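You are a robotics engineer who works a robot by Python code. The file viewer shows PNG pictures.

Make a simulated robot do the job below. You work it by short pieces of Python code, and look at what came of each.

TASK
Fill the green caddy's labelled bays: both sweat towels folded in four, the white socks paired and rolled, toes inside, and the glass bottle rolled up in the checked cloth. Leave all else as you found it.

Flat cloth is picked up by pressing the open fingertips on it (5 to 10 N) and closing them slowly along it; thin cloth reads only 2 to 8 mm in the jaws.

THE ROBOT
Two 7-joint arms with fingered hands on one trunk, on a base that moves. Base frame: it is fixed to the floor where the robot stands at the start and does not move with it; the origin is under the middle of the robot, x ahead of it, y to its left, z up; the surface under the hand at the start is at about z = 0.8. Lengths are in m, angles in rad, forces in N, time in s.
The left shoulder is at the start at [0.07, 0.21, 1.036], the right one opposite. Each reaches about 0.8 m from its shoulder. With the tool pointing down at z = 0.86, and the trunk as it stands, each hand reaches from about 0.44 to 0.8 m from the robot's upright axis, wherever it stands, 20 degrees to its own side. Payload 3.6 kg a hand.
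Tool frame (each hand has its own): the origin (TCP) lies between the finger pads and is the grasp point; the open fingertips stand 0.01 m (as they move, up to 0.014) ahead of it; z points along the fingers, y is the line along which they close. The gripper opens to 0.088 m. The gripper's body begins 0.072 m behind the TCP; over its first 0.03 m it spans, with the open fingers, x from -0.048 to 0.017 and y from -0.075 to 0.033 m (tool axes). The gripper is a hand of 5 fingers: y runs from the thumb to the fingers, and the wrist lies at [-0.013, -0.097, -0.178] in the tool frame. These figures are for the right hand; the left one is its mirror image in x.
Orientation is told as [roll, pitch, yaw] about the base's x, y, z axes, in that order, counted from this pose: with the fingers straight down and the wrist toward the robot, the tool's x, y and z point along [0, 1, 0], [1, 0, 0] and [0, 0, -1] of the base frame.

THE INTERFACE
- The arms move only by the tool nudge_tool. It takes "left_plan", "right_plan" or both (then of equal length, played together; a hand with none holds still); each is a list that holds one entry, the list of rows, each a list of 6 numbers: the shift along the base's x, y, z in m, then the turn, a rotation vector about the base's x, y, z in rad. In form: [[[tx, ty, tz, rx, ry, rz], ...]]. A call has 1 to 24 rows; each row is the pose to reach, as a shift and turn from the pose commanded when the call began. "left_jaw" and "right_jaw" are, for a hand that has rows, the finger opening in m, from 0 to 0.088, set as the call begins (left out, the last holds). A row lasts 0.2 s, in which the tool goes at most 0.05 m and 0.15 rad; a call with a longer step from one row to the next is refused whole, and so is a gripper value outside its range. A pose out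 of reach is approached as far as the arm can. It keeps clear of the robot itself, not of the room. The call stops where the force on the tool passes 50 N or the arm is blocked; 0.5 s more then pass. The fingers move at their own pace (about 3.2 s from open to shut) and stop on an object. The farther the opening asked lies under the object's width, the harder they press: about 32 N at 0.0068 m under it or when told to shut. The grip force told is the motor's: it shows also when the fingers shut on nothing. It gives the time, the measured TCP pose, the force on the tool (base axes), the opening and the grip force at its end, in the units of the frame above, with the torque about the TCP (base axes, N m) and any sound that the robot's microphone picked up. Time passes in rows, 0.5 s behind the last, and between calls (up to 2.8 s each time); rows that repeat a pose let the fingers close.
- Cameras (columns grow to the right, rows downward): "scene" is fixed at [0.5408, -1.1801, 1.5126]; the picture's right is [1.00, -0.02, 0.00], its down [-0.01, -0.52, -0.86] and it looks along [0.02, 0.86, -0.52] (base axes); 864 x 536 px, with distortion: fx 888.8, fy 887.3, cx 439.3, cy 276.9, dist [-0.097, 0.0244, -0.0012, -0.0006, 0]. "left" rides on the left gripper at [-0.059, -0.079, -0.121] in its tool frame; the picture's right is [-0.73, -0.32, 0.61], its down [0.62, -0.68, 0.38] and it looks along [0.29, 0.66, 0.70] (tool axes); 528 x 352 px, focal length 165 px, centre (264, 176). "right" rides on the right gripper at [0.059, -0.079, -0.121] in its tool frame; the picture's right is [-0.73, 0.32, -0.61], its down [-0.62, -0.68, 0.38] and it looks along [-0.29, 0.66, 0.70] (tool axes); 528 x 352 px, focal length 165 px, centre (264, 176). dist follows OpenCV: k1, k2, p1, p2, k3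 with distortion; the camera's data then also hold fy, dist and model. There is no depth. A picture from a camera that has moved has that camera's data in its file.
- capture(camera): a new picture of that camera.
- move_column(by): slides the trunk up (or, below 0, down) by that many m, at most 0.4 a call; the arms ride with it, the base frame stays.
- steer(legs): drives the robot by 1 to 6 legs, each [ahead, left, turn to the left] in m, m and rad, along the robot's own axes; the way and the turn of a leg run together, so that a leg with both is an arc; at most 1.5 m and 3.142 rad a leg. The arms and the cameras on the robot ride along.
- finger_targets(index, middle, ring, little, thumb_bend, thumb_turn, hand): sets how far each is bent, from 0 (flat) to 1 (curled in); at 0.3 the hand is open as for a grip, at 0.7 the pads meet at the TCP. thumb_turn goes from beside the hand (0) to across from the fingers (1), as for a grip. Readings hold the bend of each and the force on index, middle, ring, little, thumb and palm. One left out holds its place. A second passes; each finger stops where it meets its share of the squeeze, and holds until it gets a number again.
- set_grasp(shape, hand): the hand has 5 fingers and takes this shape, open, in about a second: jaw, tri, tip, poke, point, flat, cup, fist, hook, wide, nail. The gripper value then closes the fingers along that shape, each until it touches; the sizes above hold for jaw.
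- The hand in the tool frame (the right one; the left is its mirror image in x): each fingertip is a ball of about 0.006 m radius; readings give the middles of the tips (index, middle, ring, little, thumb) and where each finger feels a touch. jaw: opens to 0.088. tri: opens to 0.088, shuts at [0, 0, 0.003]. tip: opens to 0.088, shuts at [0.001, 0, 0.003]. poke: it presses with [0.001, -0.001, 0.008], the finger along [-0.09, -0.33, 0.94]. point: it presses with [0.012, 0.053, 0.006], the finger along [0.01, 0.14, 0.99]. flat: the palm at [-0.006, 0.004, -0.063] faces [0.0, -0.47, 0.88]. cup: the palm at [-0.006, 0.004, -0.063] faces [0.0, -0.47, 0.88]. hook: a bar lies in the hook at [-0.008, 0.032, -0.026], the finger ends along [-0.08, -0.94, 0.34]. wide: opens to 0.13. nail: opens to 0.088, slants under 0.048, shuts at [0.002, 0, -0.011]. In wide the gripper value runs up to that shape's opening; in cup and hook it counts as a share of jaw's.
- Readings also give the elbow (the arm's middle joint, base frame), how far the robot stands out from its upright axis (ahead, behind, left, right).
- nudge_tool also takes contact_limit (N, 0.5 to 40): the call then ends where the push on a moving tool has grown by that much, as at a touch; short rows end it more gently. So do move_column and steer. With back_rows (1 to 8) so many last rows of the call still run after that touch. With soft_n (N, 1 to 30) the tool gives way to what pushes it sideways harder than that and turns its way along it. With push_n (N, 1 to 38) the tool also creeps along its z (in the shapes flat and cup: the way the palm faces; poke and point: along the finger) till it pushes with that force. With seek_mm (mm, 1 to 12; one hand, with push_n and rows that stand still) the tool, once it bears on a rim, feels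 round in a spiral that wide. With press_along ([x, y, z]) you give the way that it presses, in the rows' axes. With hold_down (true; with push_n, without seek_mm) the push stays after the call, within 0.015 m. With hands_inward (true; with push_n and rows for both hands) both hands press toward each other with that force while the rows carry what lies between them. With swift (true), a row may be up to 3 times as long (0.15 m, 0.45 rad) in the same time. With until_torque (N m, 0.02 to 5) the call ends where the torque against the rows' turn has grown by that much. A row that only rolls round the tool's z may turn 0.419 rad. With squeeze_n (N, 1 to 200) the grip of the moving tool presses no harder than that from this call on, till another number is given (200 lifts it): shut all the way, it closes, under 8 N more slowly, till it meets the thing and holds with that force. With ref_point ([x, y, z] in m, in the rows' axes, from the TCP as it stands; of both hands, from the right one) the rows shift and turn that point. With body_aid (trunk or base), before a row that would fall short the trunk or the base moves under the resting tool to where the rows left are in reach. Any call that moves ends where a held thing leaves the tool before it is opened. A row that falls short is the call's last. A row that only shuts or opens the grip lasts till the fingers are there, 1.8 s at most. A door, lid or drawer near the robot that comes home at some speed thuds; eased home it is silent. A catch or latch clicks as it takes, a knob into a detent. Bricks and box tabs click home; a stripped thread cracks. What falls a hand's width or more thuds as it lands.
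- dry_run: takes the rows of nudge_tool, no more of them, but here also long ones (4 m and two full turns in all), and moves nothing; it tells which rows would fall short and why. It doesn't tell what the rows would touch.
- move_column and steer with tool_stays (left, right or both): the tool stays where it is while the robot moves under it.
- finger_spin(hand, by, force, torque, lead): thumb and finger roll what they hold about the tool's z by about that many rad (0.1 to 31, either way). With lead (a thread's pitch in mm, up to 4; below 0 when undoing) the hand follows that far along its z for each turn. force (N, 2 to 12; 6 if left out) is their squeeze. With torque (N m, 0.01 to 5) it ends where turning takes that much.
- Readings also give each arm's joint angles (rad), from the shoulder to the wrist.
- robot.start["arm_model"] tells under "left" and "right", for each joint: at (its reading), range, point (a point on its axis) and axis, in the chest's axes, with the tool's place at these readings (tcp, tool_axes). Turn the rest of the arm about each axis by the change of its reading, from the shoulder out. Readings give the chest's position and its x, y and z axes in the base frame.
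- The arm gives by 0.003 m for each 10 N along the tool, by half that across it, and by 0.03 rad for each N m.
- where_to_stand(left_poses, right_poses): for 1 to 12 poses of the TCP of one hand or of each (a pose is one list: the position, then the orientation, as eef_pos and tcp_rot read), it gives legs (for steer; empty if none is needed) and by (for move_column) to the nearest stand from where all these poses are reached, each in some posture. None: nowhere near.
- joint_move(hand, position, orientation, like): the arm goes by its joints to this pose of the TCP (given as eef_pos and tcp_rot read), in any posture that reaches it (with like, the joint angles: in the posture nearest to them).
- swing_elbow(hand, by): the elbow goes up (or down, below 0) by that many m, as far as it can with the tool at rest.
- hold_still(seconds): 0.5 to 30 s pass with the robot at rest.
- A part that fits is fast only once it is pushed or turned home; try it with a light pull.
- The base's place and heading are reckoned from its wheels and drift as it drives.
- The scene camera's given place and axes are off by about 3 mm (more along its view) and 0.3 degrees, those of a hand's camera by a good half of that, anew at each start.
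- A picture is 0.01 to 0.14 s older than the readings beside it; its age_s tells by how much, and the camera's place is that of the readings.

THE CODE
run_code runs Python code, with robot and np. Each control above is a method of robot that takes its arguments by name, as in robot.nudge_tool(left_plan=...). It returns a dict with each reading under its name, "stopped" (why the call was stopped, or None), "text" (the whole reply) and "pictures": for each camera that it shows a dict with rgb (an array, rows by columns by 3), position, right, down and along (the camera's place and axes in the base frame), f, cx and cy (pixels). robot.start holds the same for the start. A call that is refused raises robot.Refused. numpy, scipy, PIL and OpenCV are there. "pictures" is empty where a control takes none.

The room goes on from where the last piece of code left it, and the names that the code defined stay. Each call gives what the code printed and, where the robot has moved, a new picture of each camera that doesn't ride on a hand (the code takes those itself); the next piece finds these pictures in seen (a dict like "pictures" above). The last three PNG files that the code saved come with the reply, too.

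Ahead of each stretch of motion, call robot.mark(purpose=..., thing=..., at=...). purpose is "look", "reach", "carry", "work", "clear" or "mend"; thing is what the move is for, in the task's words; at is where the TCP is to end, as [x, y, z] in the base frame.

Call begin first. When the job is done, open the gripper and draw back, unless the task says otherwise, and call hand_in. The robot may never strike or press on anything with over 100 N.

Request:
begin()

```text
The code runs in /workdir/runs/start0.
time: 0.0
left_eef_pos: [0.5315, 0.0639, 1.038]
left_tcp_rot: [0.0, 0.002, 0.002]
left_ft_force: [0.0, 0.0, 0.0]
left_wrist_torque: [0.0, 0.0, 0.0]
left_opening: 0.0878
left_gripper_force: 0.0
left_shape: jaw
left_bend: [0.3, 0.3, 0.3, 0.3, 0.3, 0.97]
left_finger forces: [0.0, 0.0, 0.0, 0.0, 0.0, 0.0]
left_fingertips: [[-0.0053, 0.0492, 0.0021], [0.0089, 0.0502, 0.0035], [0.0225, 0.0493, -0.0002], [0.0362, 0.0473, -0.0155], [0.0002, -0.0497, 0.0007]]
left_joint angles: [2.363, 0.473, -1.991, 1.761, 1.637, -1.201, 1.25]
left_elbow: [0.279, 0.326, 1.231]
right_eef_pos: [0.4773, -0.3093, 1.0776]
right_tcp_rot: [0.0, 0.002, 0.002]
right_ft_force: [0.0, 0.0, 0.0]
right_wrist_torque: [0.0, 0.0, 0.0]
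right_opening: 0.0878
right_gripper_force: 0.0
right_shape: jaw
right_bend: [0.3, 0.3, 0.3, 0.3, 0.3, 0.97]
right_finger forces: [0.0, 0.0, 0.0, 0.1, 0.1, 0.1]
right_fingertips: [[0.0045, 0.0493, 0.0018], [-0.0092, 0.0496, 0.0035], [-0.023, 0.0499, -0.0003], [-0.0355, 0.0475, -0.0156], [-0.0003, -0.0504, 0.0005]]
right_joint angles: [-0.12, 2.19, 0.476, 1.904, 1.895, -1.086, 0.625]
right_elbow: [0.118, -0.452, 1.221]
trunk travel left (down, up): [-0.572, 0.368]
robot x, y, heading: [-0.0001, -0.0006, -0.001]
stands out: [0.6, 0.27, 0.4, 0.53]
chest position: [0.0025, -0.0008, 1.036]
chest axes: [[1.0, 0.0, -0.0024], [0.0, 1.0, 0.0008], [0.0024, -0.0008, 1.0]]
at 0 s; pictures: scene
```

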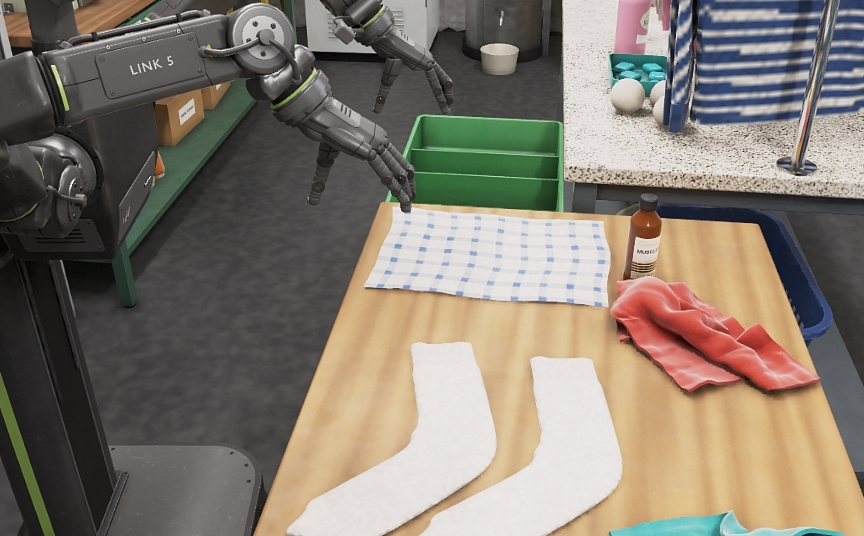

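```python
from PIL import Image
import cv2, os, json
print(robot.start.keys())
def cap(c, name=None, scale=1):
    r=robot.capture(camera=c)
    p=r['pictures'][c]
    im=Image.fromarray(p['rgb'])
    if scale!=1: im=im.resize((int(im.width*scale),int(im.height*scale)),Image.LANCZOS)
    im.save(name or f'{c}.png')
    return p
S=cap('scene',scale=2); L=cap('left',scale=2); R=cap('right',scale=2)
for p in (S,L,R): print({k:v for k,v in p.items() if k!='rgb'})
print(robot.start['arm_model'])
print([m for m in dir(robot) if not m.startswith('_')])
```

```text
dict_keys(['stopped', 'text', 'time', 'left_eef_pos', 'left_tcp_rot', 'left_ft_force', 'left_wrist_torque', 'left_opening', 'left_gripper_force', 'left_shape', 'left_bend', 'left_finger forces', 'left_fingertips', 'left_joint angles', 'left_elbow', 'right_eef_pos', 'right_tcp_rot', 'right_ft_force', 'right_wrist_torque', 'right_opening', 'right_gripper_force', 'right_shape', 'right_bend', 'right_finger forces', 'right_fingertips', 'right_joint angles', 'right_elbow', 'trunk travel left (down, up)', 'robot x, y, heading', 'stands out', 'chest position', 'chest axes', 'pictures', 'arm_model'])
{'position': array([ 0.5408, -1.1801,  1.5126]), 'right': array([ 0.9997, -0.0236,  0.    ]), 'down': array([-0.0122, -0.518 , -0.8553]), 'along': array([ 0.0201,  0.8551, -0.5181]), 'f': 888.8, 'cx': 439.3, 'cy': 276.9, 'fy': 887.3, 'dist': array([-0.097 ,  0.0244, -0.0012, -0.0006,  0.    ]), 'model': 'radial', 'age_s': 0.095}
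{'position': array([0.4532, 0.0053, 1.1582]), 'right': array([-0.3229, -0.7261, -0.6071]), 'down': array([-0.6817,  0.6234, -0.3831]), 'along': array([ 0.6566,  0.2901, -0.6963]), 'f': 165.4, 'cx': 264.0, 'cy': 176.0, 'age_s': 0.093}
{'position': array([ 0.3988, -0.251 ,  1.1988]), 'right': array([ 0.3236, -0.7259,  0.6069]), 'down': array([-0.6814, -0.6238, -0.3828]), 'along': array([ 0.6565, -0.2896, -0.6964]), 'f': 165.4, 'cx': 264.0, 'cy': 176.0, 'age_s': 0.098}
{'left': {'at': [2.36352, 0.47246, -1.9916, 1.76086, 1.63712, -1.20061, 1.24931], 'range': [[-1.15192, 2.96706], [-0.40143, 2.56563], [-2.56563, 2.56563], [0.03491, 2.51327], [-2.86234, 2.86234], [-1.41372, 1.41372], [-3.00197, 3.00197]], 'point': [[0.0676, 0.1432, 0.0002], [0.0676, 0.2111, 0.0001], [0.1249, 0.2531, 0.0586], [0.2758, 0.3273, 0.1954], [0.3391, 0.2534, 0.2034], [0.4291, 0.0783, 0.1818], [0.4623, 0.0783, 0.138]], 'axis': [[0.0, -1.0, 0.0008], [-0.7139, 0.0006, 0.7002], [-0.6235, -0.4556, -0.6353], [0.5215, 0.3631, -0.7722], [-0.4541, 0.8842, 0.109], [-0.7554, -0.3172, -0.5734], [-0.6047, 0.0003, 0.7964]], 'slides': [False, False, False, False, False, False, False], 'tcp': [0.5266, 0.0656, 0.0044], 'tool_axes': [[-0.0009, 1.0, -0.0011], [1.0, 0.0009, 0.0037], [0.0037, -0.0011, -1.0]]}, 'right': {'at': [-0.12078, 2.19091, 0.47665, 1.90415, 1.89455, -1.08577, 0.62483], 'range': [[-1.15192, 2.96706], [-0.40143, 2.56563], [-2.56563, 2.56563], [0.03491, 2.51327], [-2.86234, 2.86234], [-1.41372, 1.41372], [-3.00197, 3.00197]], 'point': [[0.0676, -0.1415, 0.0004], [0.0676, -0.2094, 0.0005], [0.0739, -0.2843, 0.0536], [0.1156, -0.4512, 0.1854], [0.2058, -0.4227, 0.2096], [0.3747, -0.3201, 0.2219], [0.4079, -0.3201, 0.1781]], 'axis': [[0.0, -1.0, 0.0008], [-0.993, 0.0001, 0.1182], [0.0687, -0.8133, 0.5777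], [-0.3701, 0.517, 0.7718], [0.8529, 0.5183, 0.0618], [0.4668, -0.8103, 0.3543], [0.6045, -0.0001, -0.7966]], 'slides': [False, False, False, False, False, False, False], 'tcp': [0.4722, -0.3075, 0.0444], 'tool_axes': [[-0.001, 1.0, -0.0009], [1.0, 0.001, 0.0033], [0.0033, -0.0009, -1.0]]}}
['Refused', 'start']
at 0 s; pictures: scene.png, left.png, right.png
```

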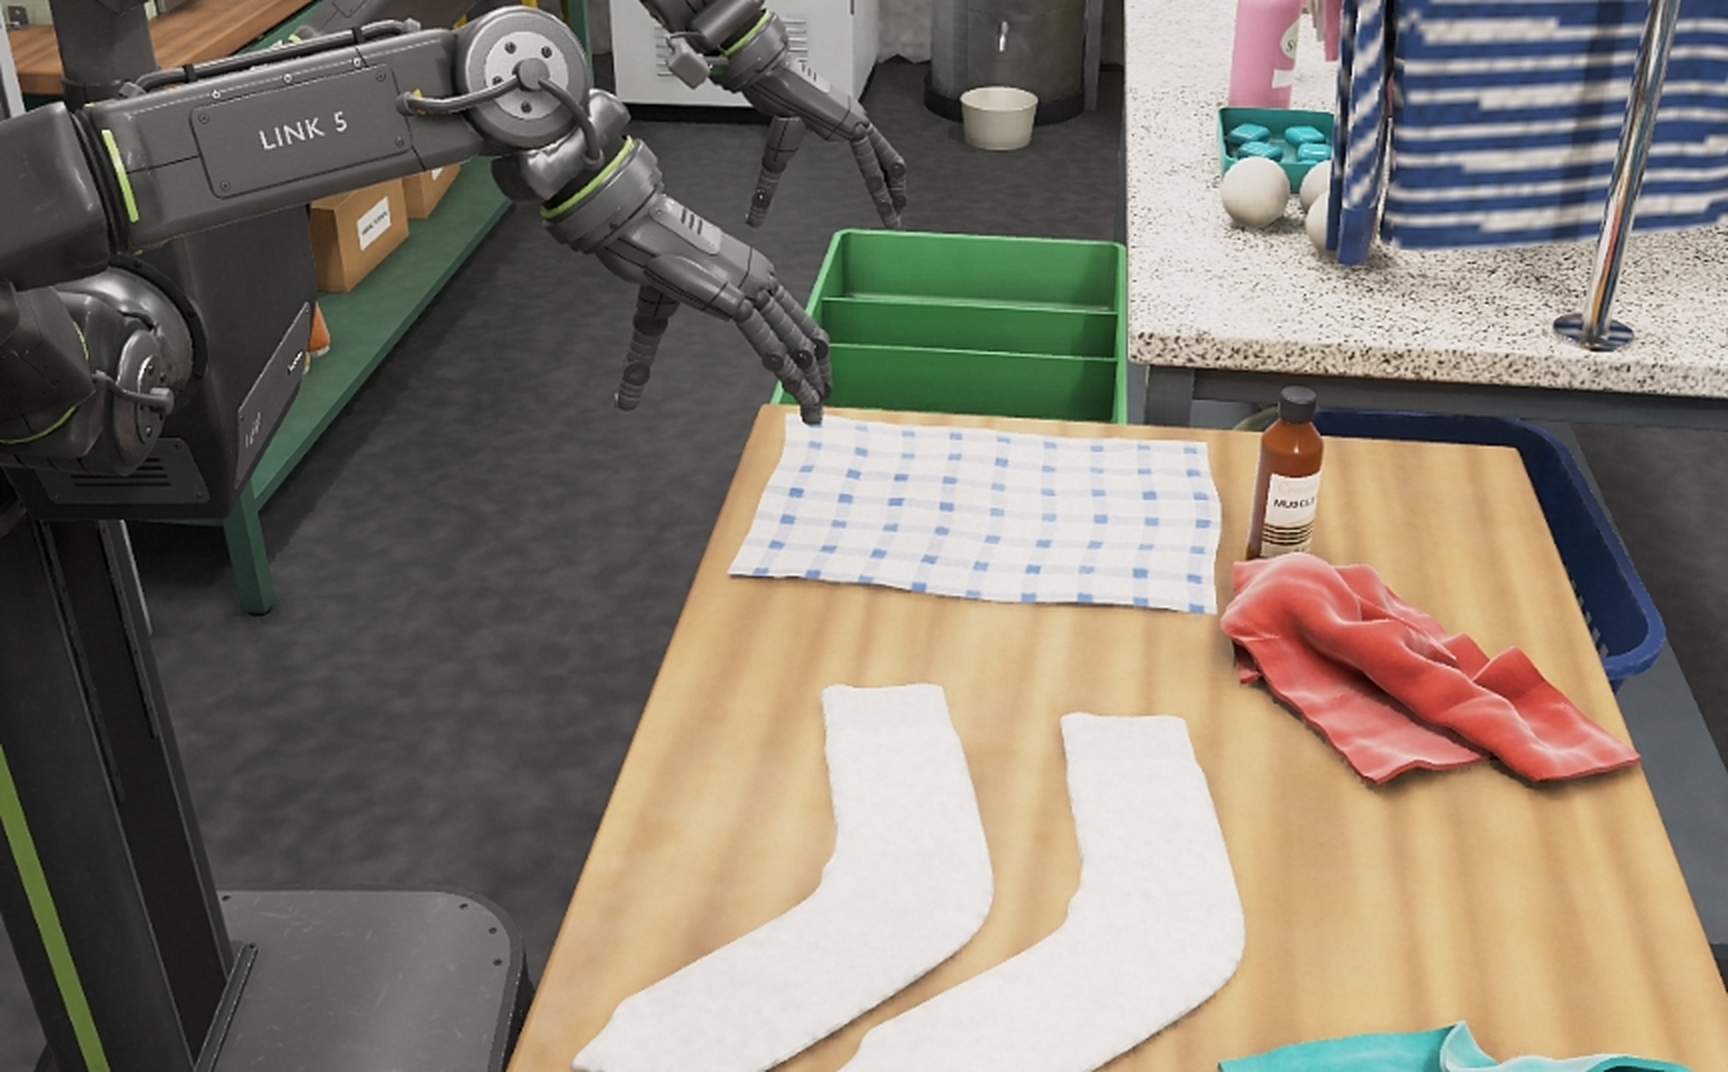

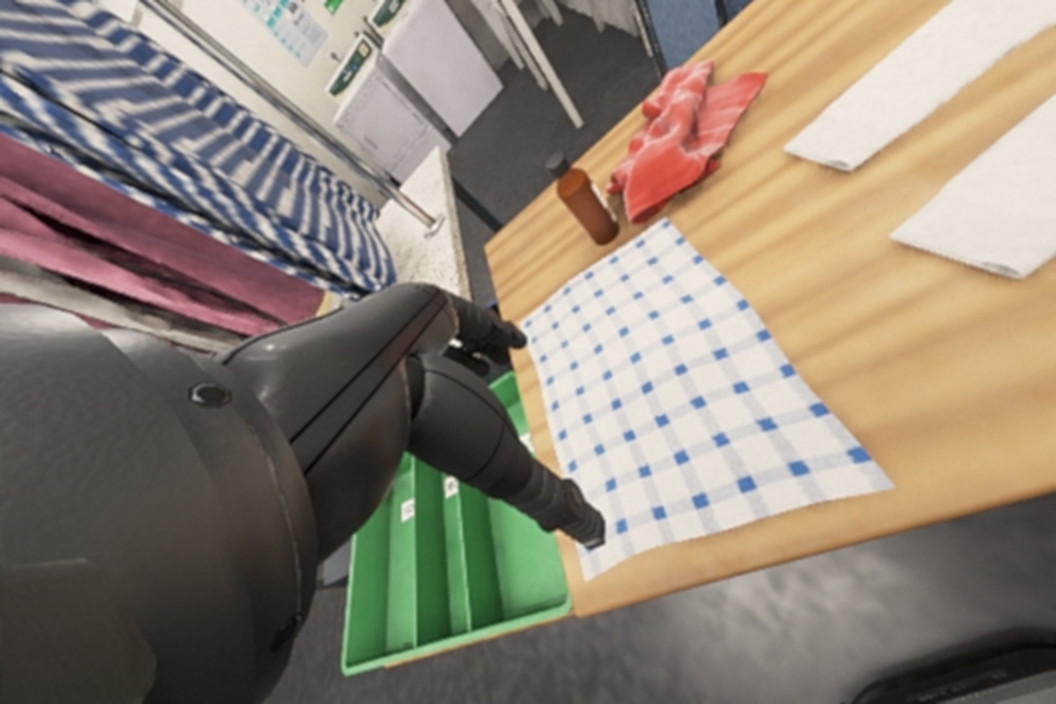

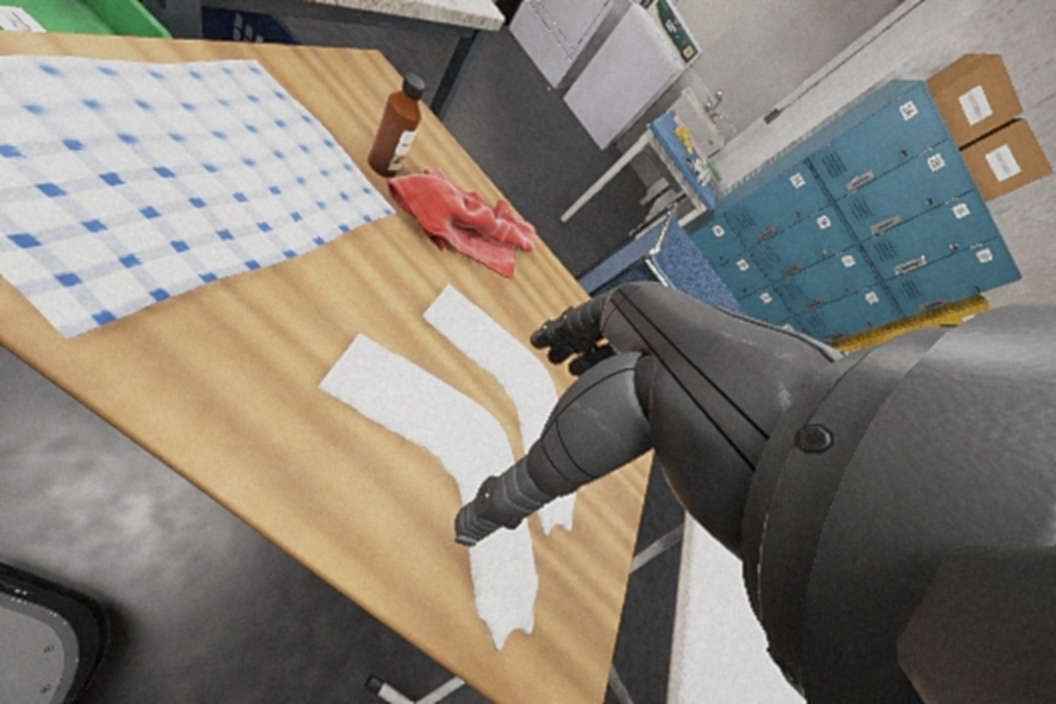

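```python
from PIL import ImageDraw
def proj(p, P):
    P=np.asarray(P,float); d=P-p['position']
    x=d@p['right']; y=d@p['down']; z=d@p['along']
    z=np.where(z<1e-3,1e-3,z)
    x=x/z; y=y/z
    fy=p.get('fy',p['f'])
    if 'dist' in p and p['dist'] is not None:
        k1,k2,p1,p2,k3=p['dist']; r2=x*x+y*y
        rad=1+k1*r2+k2*r2*r2+k3*r2**3
        x,y=x*rad+2*p1*x*y+p2*(r2+2*x*x), y*rad+p1*(r2+2*y*y)+2*p2*x*y
    return np.stack([p['f']*x+p['cx'], fy*y+p['cy']],-1)
def ray(p,u,v):
    fy=p.get('fy',p['f'])
    if 'dist' in p and p['dist'] is not None:
        K=np.array([[p['f'],0,p['cx']],[0,fy,p['cy']],[0,0,1]])
        x,y=cv2.undistortPoints(np.array([[[u,v]]],float),K,np.array(p['dist']))[0,0]
    else:
        x=(u-p['cx'])/p['f']; y=(v-p['cy'])/fy
    d=x*p['right']+y*p['down']+p['along']
    return d/np.linalg.norm(d)
def onz(p,u,v,z=0.8):
    d=ray(p,u,v); t=(z-p['position'][2])/d[2]
    return p['position']+t*d
def tri(*obs):
    A=np.zeros((3,3)); b=np.zeros(3)
    for p,u,v in obs:
        d=ray(p,u,v); M=np.eye(3)-np.outer(d,d); A+=M; b+=M@p['position']
    X=np.linalg.solve(A,b)
    res=[np.linalg.norm(np.cross(X-p['position'],ray(p,u,v))) for p,u,v in obs]
    return X,res
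def ortho(p,z=0.8,xr=(0.25,1.15),yr=(-0.9,0.7),res=0.001,name=None,grid=0.1):
    # image: right = -y , up = +x  (robot's view)
    ys=np.arange(yr[1],yr[0],-res); xs=np.arange(xr[1],xr[0],-res)
    Y,X=np.meshgrid(ys,xs)
    P=np.stack([X,Y,np.full_like(X,z)],-1)
    uv=proj(p,P).astype(np.float32)
    d=P-p['position']; zz=d@p['along']
    ang=np.hypot(d@p['right'],d@p['down'])/np.maximum(zz,1e-3)
    img=cv2.remap(p['rgb'],uv[...,0],uv[...,1],cv2.INTER_CUBIC)
    img[(zz<0.01)|((ang>0.9)&('dist' in p))]=0
    im=Image.fromarray(img); dr=ImageDraw.Draw(im)
    if grid:
        for x in np.arange(np.ceil(xr[0]/grid-1e-6)*grid,xr[1],grid):
            r=(xr[1]-x)/res; dr.line([(0,r),(im.width,r)],fill=(0,0,0) ,width=1); dr.text((2,r+1),f'{x:.2f}',fill=(255,0,255))
        for y in np.arange(np.ceil(yr[0]/grid-1e-6)*grid,yr[1],grid):
            c=(yr[1]-y)/res; dr.line([(c,0),(c,im.height)],fill=(0,0,0),width=1); dr.text((c+2,2),f'{y:.2f}',fill=(255,0,255))
    if name: im.save(name)
    return im
ortho(S,name='o1.png');ortho(L,name='o2.png');ortho(R,name='o3.png')
# cloth corners
print(tri((S,729/2,574/2),(L,893/2,488/2),(R,66/2,337/2)))
print(tri((S,1216/2,612/2),(L,665/2,218/2),(R,396/2,213/2)))
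print(tri((S,1205/2,443/2),(L,521/2,322/2),(R,257/2,60/2)))
print(tri((S,786/2,413/2),(L,586/2,580/2)))
print('table', tri((S,763/2,405/2),(L,577/2,617/2)), tri((S,1516/2,449/2),(L,484/2,245/2),(R,378/2,50/2)))
print('cap',tri((S,1298/2,392/2),(L,555/2,158/2),(R,415/2,78/2)))
```

```text
(array([ 0.45744358, -0.05543103,  0.81208664]), [np.float64(0.003056513585502298), np.float64(0.002835936199633591), np.float64(0.004629504822245354)])
(array([ 0.80888832, -0.11408419,  0.80867434]), [np.float64(0.004589553797866148), np.float64(0.003576385300734287), np.float64(0.005121472397316712)])
(array([0.84546454, 0.13795835, 0.81375483]), [np.float64(0.005311954150703245), np.float64(0.004860144052613598), np.float64(0.003315978777748269)])
(array([0.49361163, 0.19015599, 0.82526142]), [np.float64(0.00020226078822498287), np.float64(0.0002022607882249882)])
table (array([0.47261201, 0.21615095, 0.82022702]), [np.float64(3.641658497154593e-05), np.float64(3.6416584971445955e-05)]) (array([1.11745132, 0.13805372, 0.80588833]), [np.float64(0.004613327394384893), np.float64(0.0024005257012187286), np.float64(0.003146461716899002)])
cap (array([ 0.86618371, -0.04887774,  0.95298916]), [np.float64(0.004752450686019263), np.float64(0.0033654738665566874), np.float64(0.002417787447662909)])
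at 0 s; pictures: o1.png, o2.png, o3.png
```

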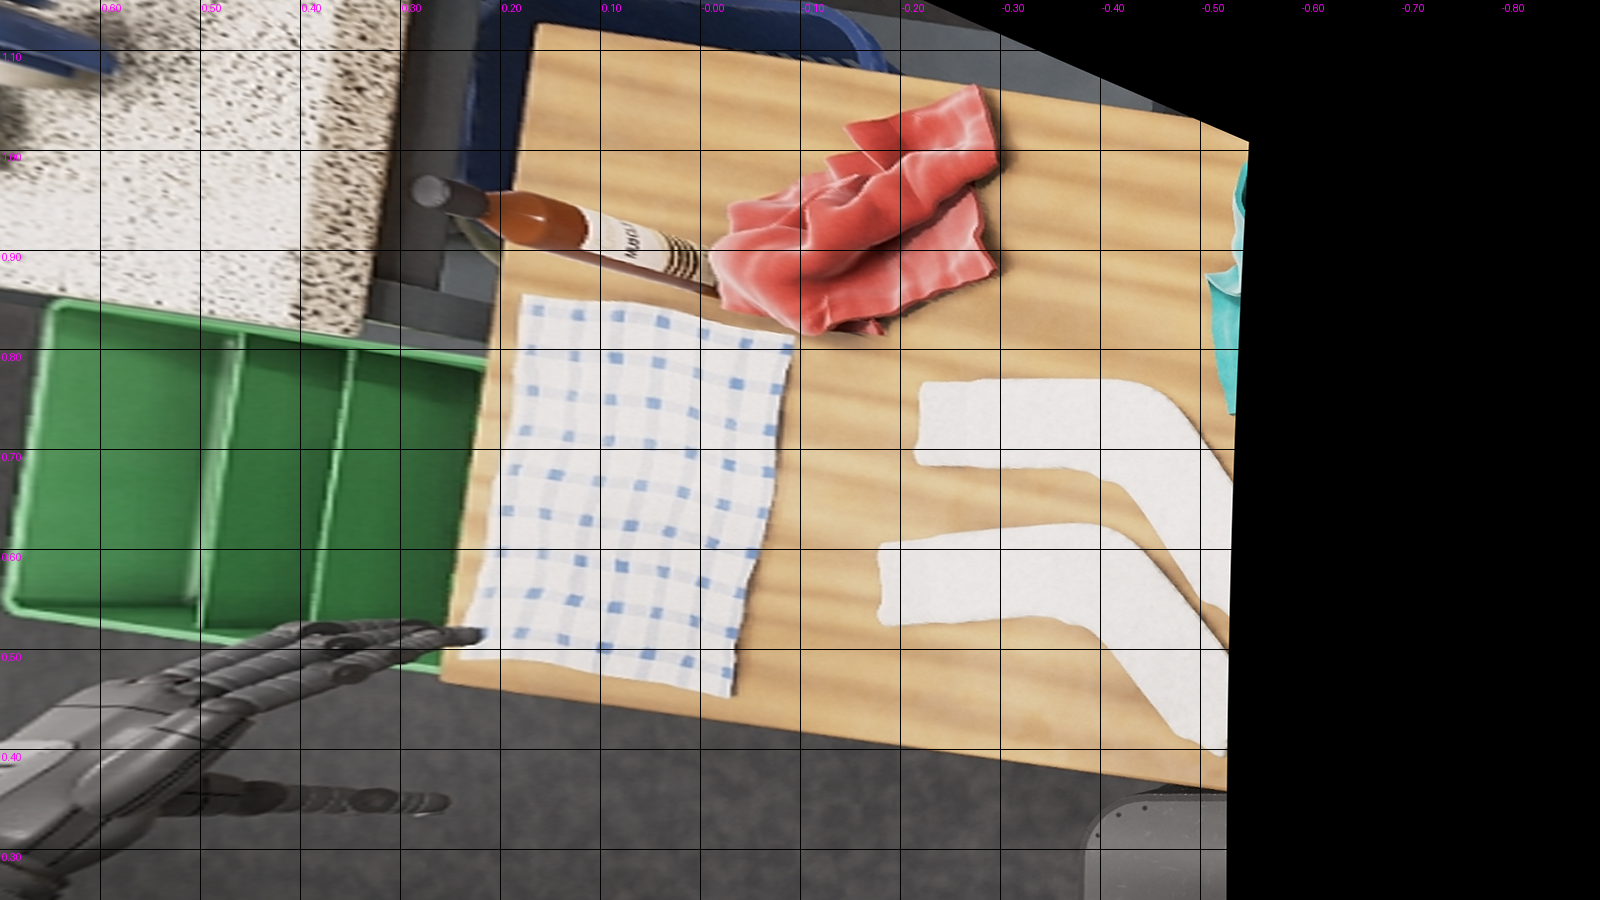

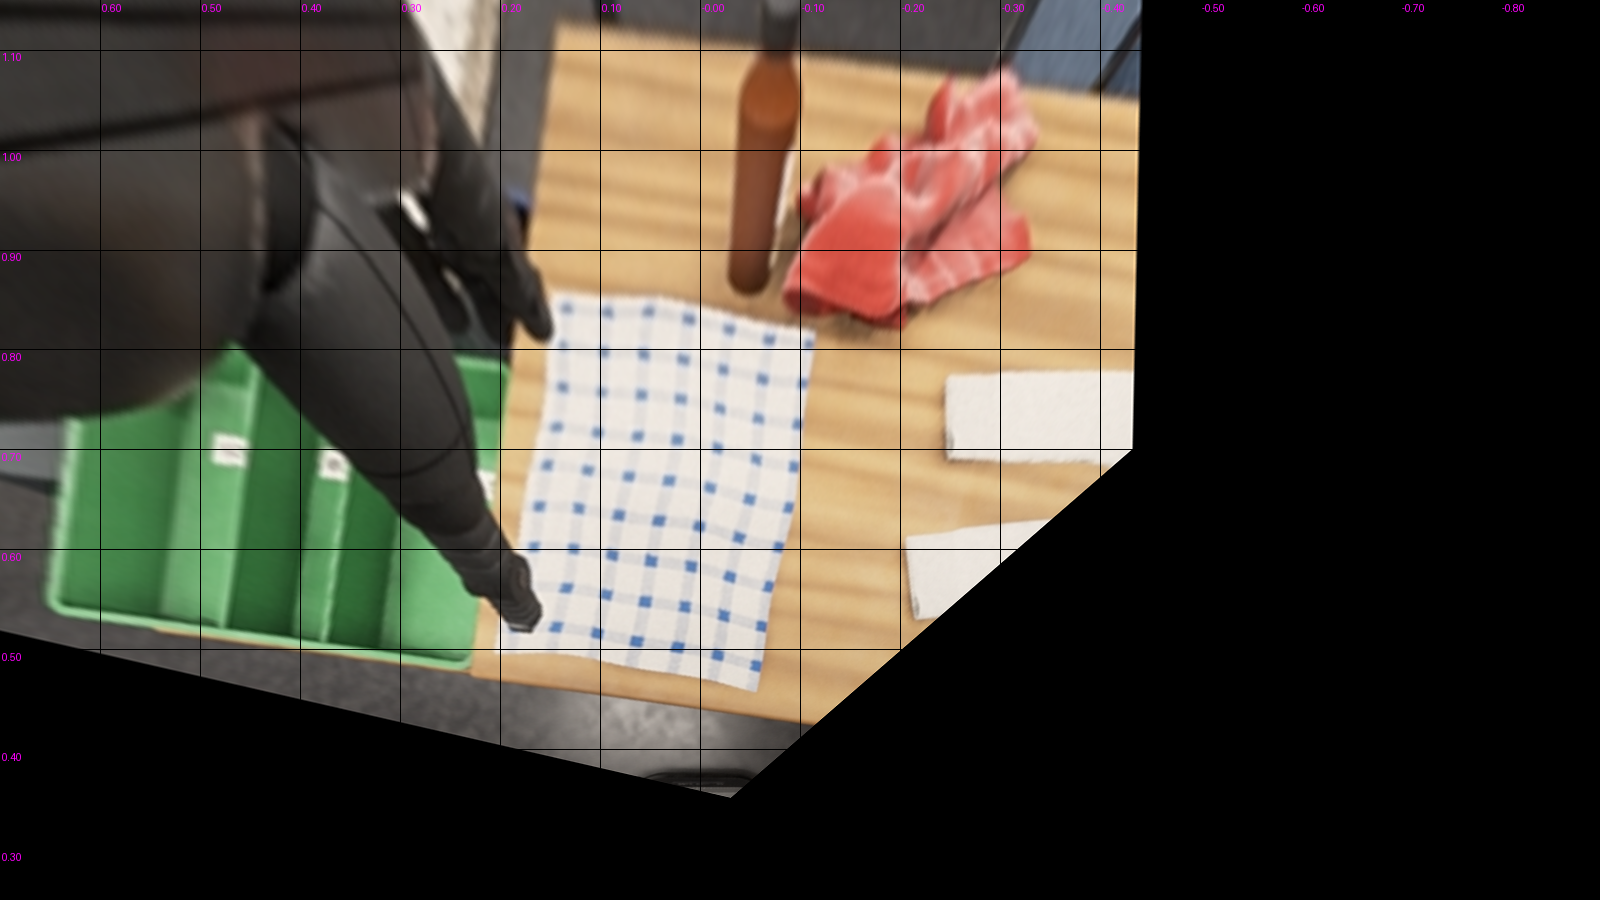

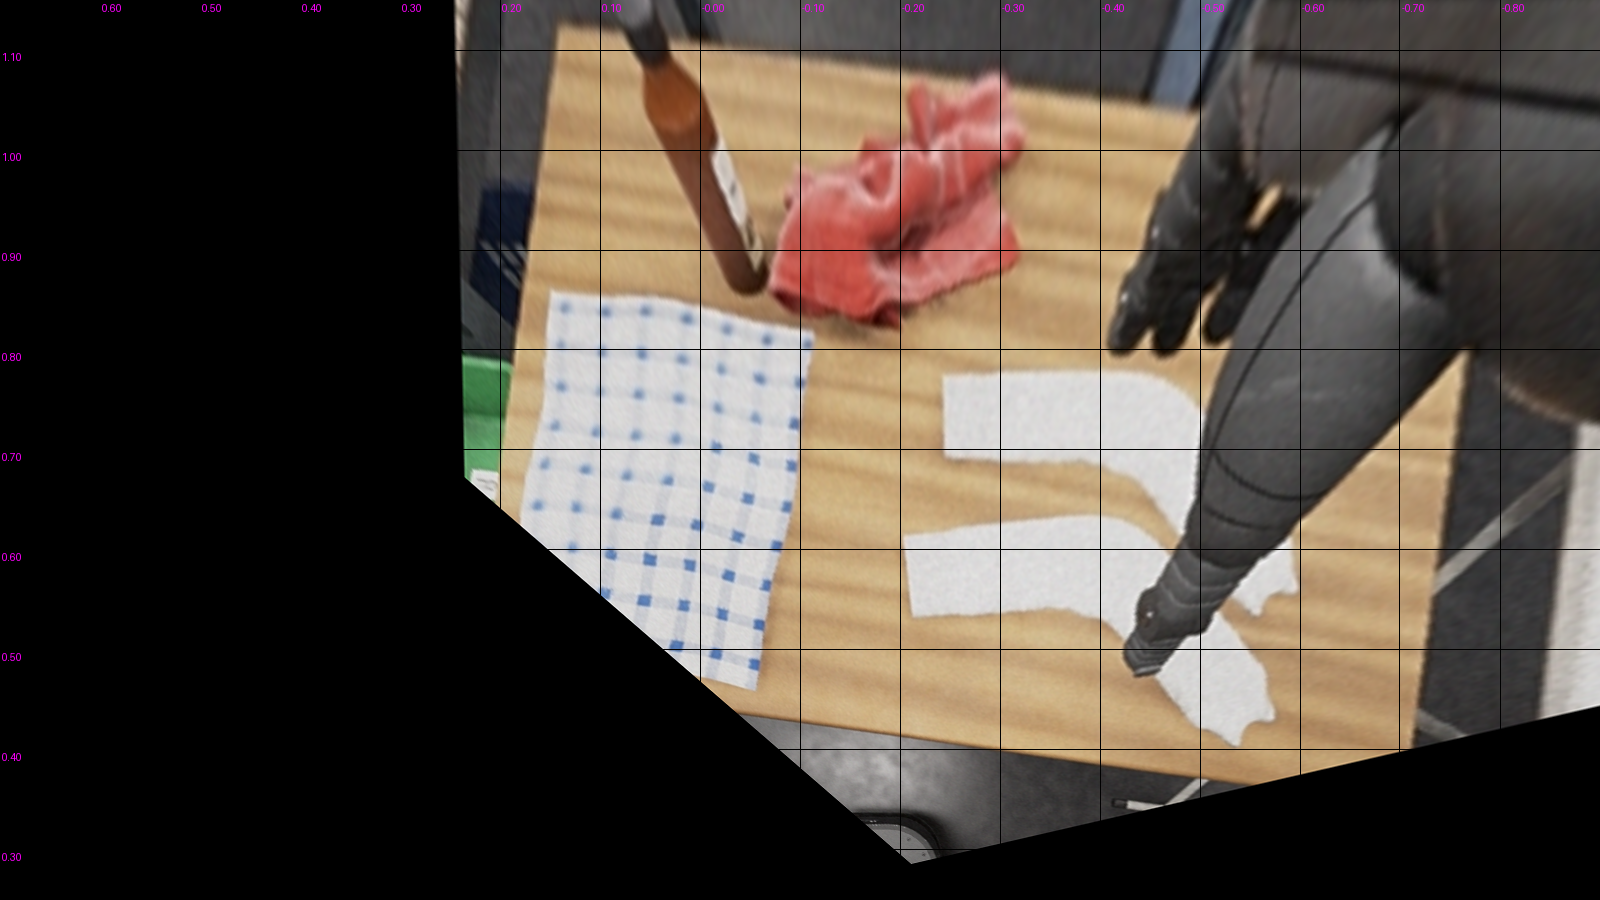

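```python
def crop(p,box,scale,name,ticks=True):
    im=Image.fromarray(p['rgb']).crop(box)
    im=im.resize((int(im.width*scale),int(im.height*scale)),Image.BICUBIC)
    if ticks:
        dr=ImageDraw.Draw(im)
        st=10 if scale>=5 else 20
        for u in range((box[0]//st+1)*st,box[2],st):
            c=(u+0.5-box[0])*scale; dr.line([(c,0),(c,6)],fill=(255,0,255)); dr.text((c-8,7),str(u),fill=(255,0,255))
        for v in range((box[1]//st+1)*st,box[3],st):
            c=(v+0.5-box[1])*scale; dr.line([(0,c),(6,c)],fill=(255,0,255)); dr.text((8,c-5),str(v),fill=(255,0,255))
    im.save(name); return im
def avg(c,n=6):
    ps=[robot.capture(camera=c)['pictures'][c] for _ in range(n)]
    p=dict(ps[0]); p['rgb']=np.mean([q['rgb'].astype(float) for q in ps],0).round().astype(np.uint8)
    return p
L=avg('left');R=avg('right');S=avg('scene')
crop(L,(160,170,310,345),6,'c1.png');crop(R,(0,0,130,60),8,'c2.png');crop(S,(370,100,700,320),4,'c3.png')
```

```text
at 0 s; pictures: c1.png, c2.png, c3.png
```

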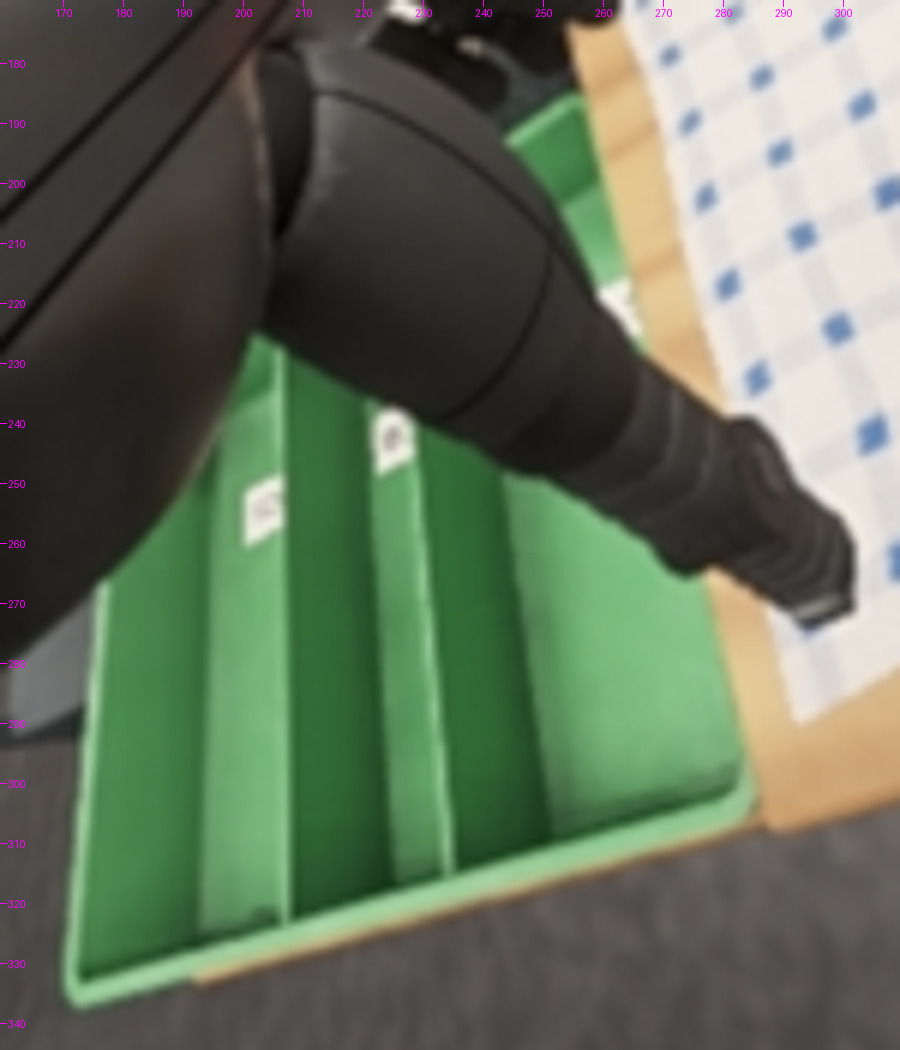

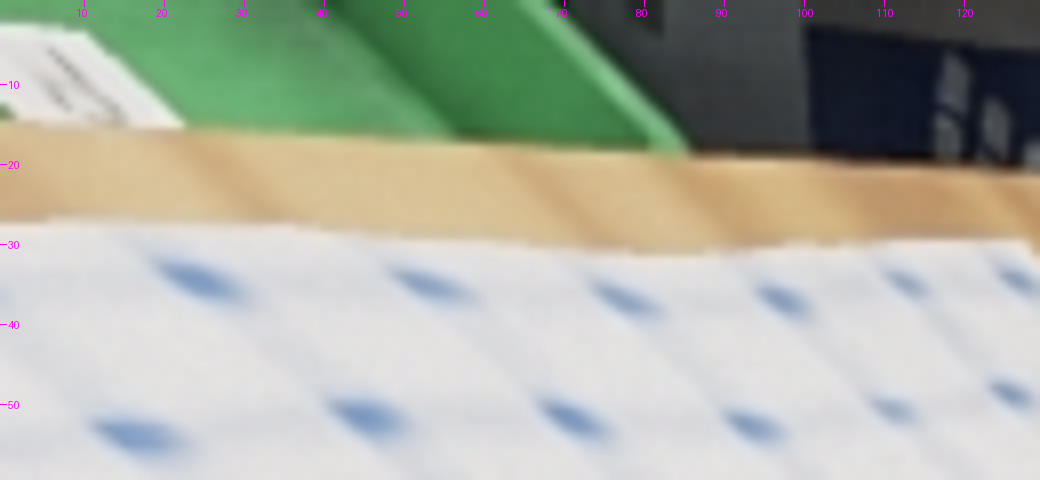

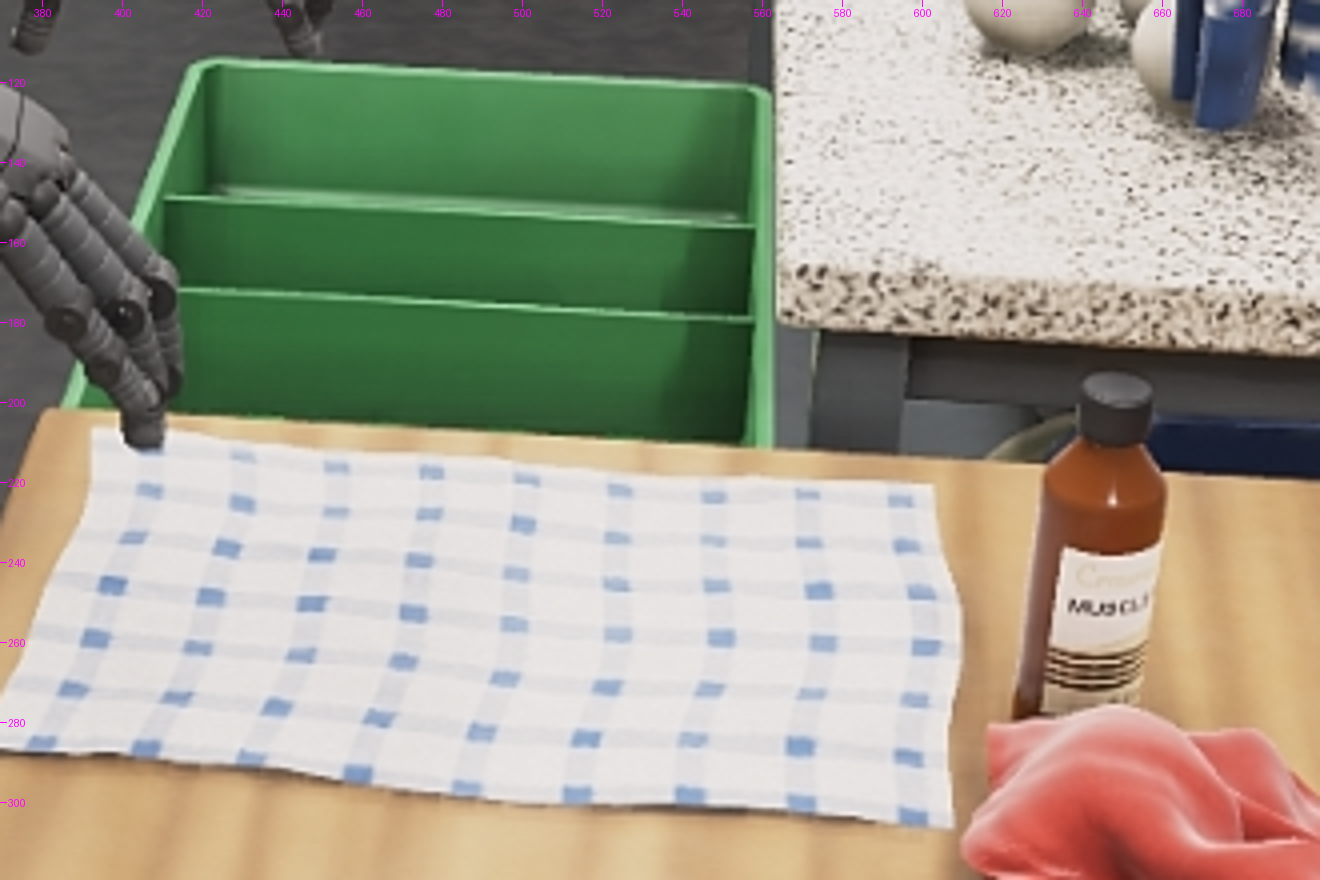

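```python
# blue dots of the checked cloth as tie points
from scipy import ndimage as ndi
from scipy.optimize import least_squares
from scipy.spatial.transform import Rotation as Rot
def dots(p):
    im=p['rgb'].astype(float); m=(im[...,2]-im[...,0])
    lab,n=ndi.label((m>22)&(im[...,2]>130))
    out=[]
    for i in range(1,n+1):
        k=lab==i
        if 3<=k.sum()<200:
            k2=ndi.binary_dilation(k); w=np.clip(m,0,None)*k2
            v,u=ndi.center_of_mass(w); P=onz(p,u,v,0.805)
            if 0.44<P[0]<0.88 and -0.13<P[1]<0.25: out.append((u,v,P))
    return out
dS,dL,dR=dots(S),dots(L),dots(R)
print(len(dS),len(dL),len(dR))
pts=[]
for u,v,P in dL:
    j=min(dR,key=lambda q:np.linalg.norm(q[2]-P))
    k=min(dS,key=lambda q:np.linalg.norm(q[2]-P-np.array([0,0.015,0])))
    if np.linalg.norm(j[2]-P)<0.012 and np.linalg.norm(k[2]-P-np.array([0,0.015,0]))<0.015:
        X,res=tri((L,u,v),(R,j[0],j[1])); pts.append((X,k[:2],(u,v),j[:2])); 
X=np.array([p[0] for p in pts]); print(len(X), X[:,2].round(3))
e=np.array([p[1] for p in pts])-proj(S,X); print(e.mean(0),e.std(0))
print('caddy corner',tri((S,418,115.5),(L,171.5,336)))
print('div1',tri((S,411,149),(L,207.5,323)))
crop(S,(0,380,330,536),4,'c1.png'); crop(R,(0,250,330,352),4,'c2.png'); crop(L,(250,220,528,352),4,'c3.png')
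```

```text
62 58 56
53 [0.803 0.805 0.803 0.805 0.805 0.804 0.802 0.803 0.804 0.804 0.802 0.803
 0.804 0.803 0.804 0.803 0.803 0.802 0.802 0.803 0.804 0.802 0.804 0.802
 0.802 0.803 0.802 0.802 0.802 0.802 0.804 0.804 0.803 0.802 0.802 0.802
 0.803 0.802 0.804 0.804 0.804 0.804 0.802 0.803 0.802 0.803 0.802 0.801
 0.803 0.802 0.803 0.802 0.802]
[-3.71398625 -7.40185979] [0.35372704 0.56952818]
caddy corner (array([0.53472757, 0.58049587, 0.83896135]), [np.float64(0.003845972006246009), np.float64(0.0038459720062459612)])
div1 (array([0.52127518, 0.45426097, 0.81848546]), [np.float64(0.0021815602975206014), np.float64(0.0021815602975205706)])
at 0 s; pictures: c1.png, c2.png, c3.png
```

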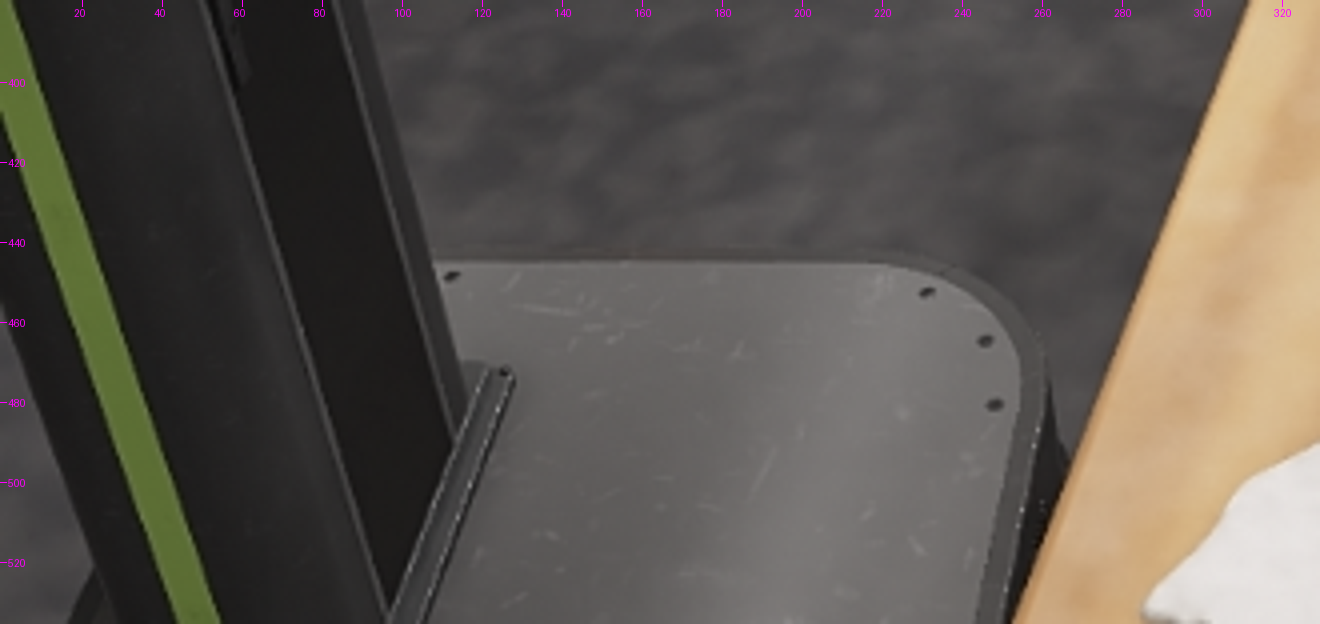

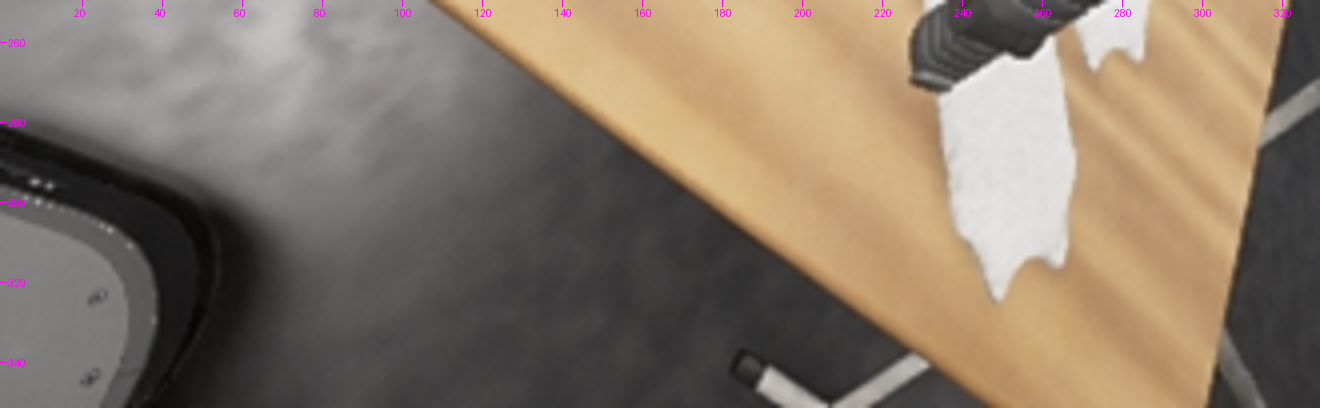

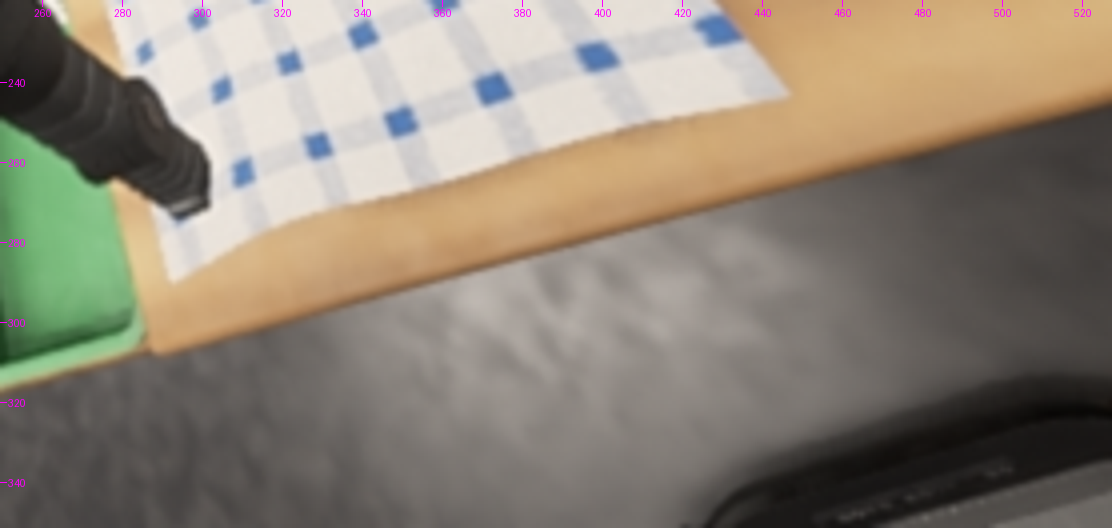

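```python
def fixhand(p):
    p=dict(p)
    if 'dist' not in p and not p.get('fixed'):
        p['cx']=p['cx']-0.5; p['cy']=p['cy']-0.5; p['fixed']=True
    return p
L=fixhand(L);R=fixhand(R)
X=np.array([tri((L,*p[2]),(R,*p[3]))[0] for p in pts]); UV=np.array([p[1] for p in pts])
print(X[:,2].mean())
S0={k:v for k,v in S.items()}
def adj(p,x):
    q=dict(p); Rm=Rot.from_rotvec(x[:3]).as_matrix()
    for k in ('right','down','along'): q[k]=Rm@p[k]
    q['position']=p['position']+x[3:]
    return q
sol=least_squares(lambda x:np.r_[((proj(adj(S0,x),X)-UV)/2.0).ravel(),x[:3]/0.005,x[3:]/0.003],np.zeros(6))
SADJ=sol.x; print(SADJ)
def get(c,n=3):
    p=avg(c,n)
    return adj(p,SADJ) if c=='scene' else fixhand(p)
S=get('scene')
print('caddy corner',tri((S,418,115.5),(L,171.5,336)))
print('div1',tri((S,411,149),(L,207.5,323)))
print('table',tri((S,381,202),(L,288,308)))
print('cap',tri((S,1298/2,392/2),(L,555/2,158/2),(R,415/2,78/2)))
for z in (0.2,0.25,0.3): print(z,onz(S,260,480,z),onz(S,200,442,z),onz(R,38,320,z),onz(R,15,298,z))
print(onz(R,50,310,0.05),onz(L,510,315,0.05))
# arm model
AM=robot.start['arm_model']
def fk(h,q,chest=np.array([0.0025,-0.0008,1.036]),Rc=np.eye(3),full=False):
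    m=AM[h]; Rr=np.eye(3); t=np.zeros(3); P=[];A=[]
    for i in range(7):
        a=np.array(m['axis'][i]);a=a/np.linalg.norm(a); p=np.array(m['point'][i])
        P.append(Rr@p+t);A.append(Rr@a)
        Ri=Rot.from_rotvec(a*(q[i]-m['at'][i])).as_matrix()
        t=t+Rr@(p-Ri@p); Rr=Rr@Ri
    tcp=Rr@np.array(m['tcp'])+t; T=Rr@np.array(m['tool_axes']).T
    if full: return Rc@tcp+chest,Rc@T,np.array(P)@Rc.T+chest,np.array(A)@Rc.T
    return Rc@tcp+chest,Rc@T
print(fk('left',robot.start['left_joint angles']))
crop(S,(600,180,690,290),8,'c1.png'); crop(R,(170,25,230,100),10,'c2.png'); crop(L,(260,65,325,135),10,'c3.png')
```

```text
0.8008990869633154
[-0.00846934 -0.00313223 -0.00180609  0.00148442 -0.0016504  -0.00134967]
caddy corner (array([0.54330596, 0.66609199, 0.78785748]), [np.float64(0.0016701872877813388), np.float64(0.0016701872877814816)])
div1 (array([0.52750756, 0.50623722, 0.77747836]), [np.float64(0.00210465914593753), np.float64(0.0021046591459376)])
table (array([0.47545201, 0.23149618, 0.79606561]), [np.float64(0.0015008574351833255), np.float64(0.0015008574351833596)])
cap (array([ 0.87391701, -0.04953428,  0.94548823]), [np.float64(0.0004094467695673952), np.float64(0.0018407881195633587), np.float64(0.0021577920819639846)])
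0.2 [0.21087129 0.15086346 0.2       ] [0.06344093 0.2679189  0.2       ] [ 0.19456204 -0.16764128  0.2       ] [ 0.22227071 -0.07201336  0.2       ]
0.25 [0.22350858 0.10004884 0.25      ] [0.08169997 0.21264077 0.25      ] [ 0.20478621 -0.17181422  0.25      ] [ 0.23110778 -0.08097345  0.25      ]
0.3 [0.23614588 0.04923421 0.3       ] [0.09995901 0.15736264 0.3       ] [ 0.21501037 -0.17598717  0.3       ] [ 0.23994485 -0.08993353  0.3       ]
[ 0.19656156 -0.16111574  0.05      ] [ 0.22306994 -0.14803846  0.05      ]
(array([0.52906905, 0.0648506 , 1.04036456]), array([[-0.0015492 ,  1.00000032,  0.00338544],
       [ 0.99999809,  0.00155141, -0.00185235],
       [-0.00185426,  0.00338355, -1.        ]]))
at 0 s; pictures: c1.png, c2.png, c3.png
```

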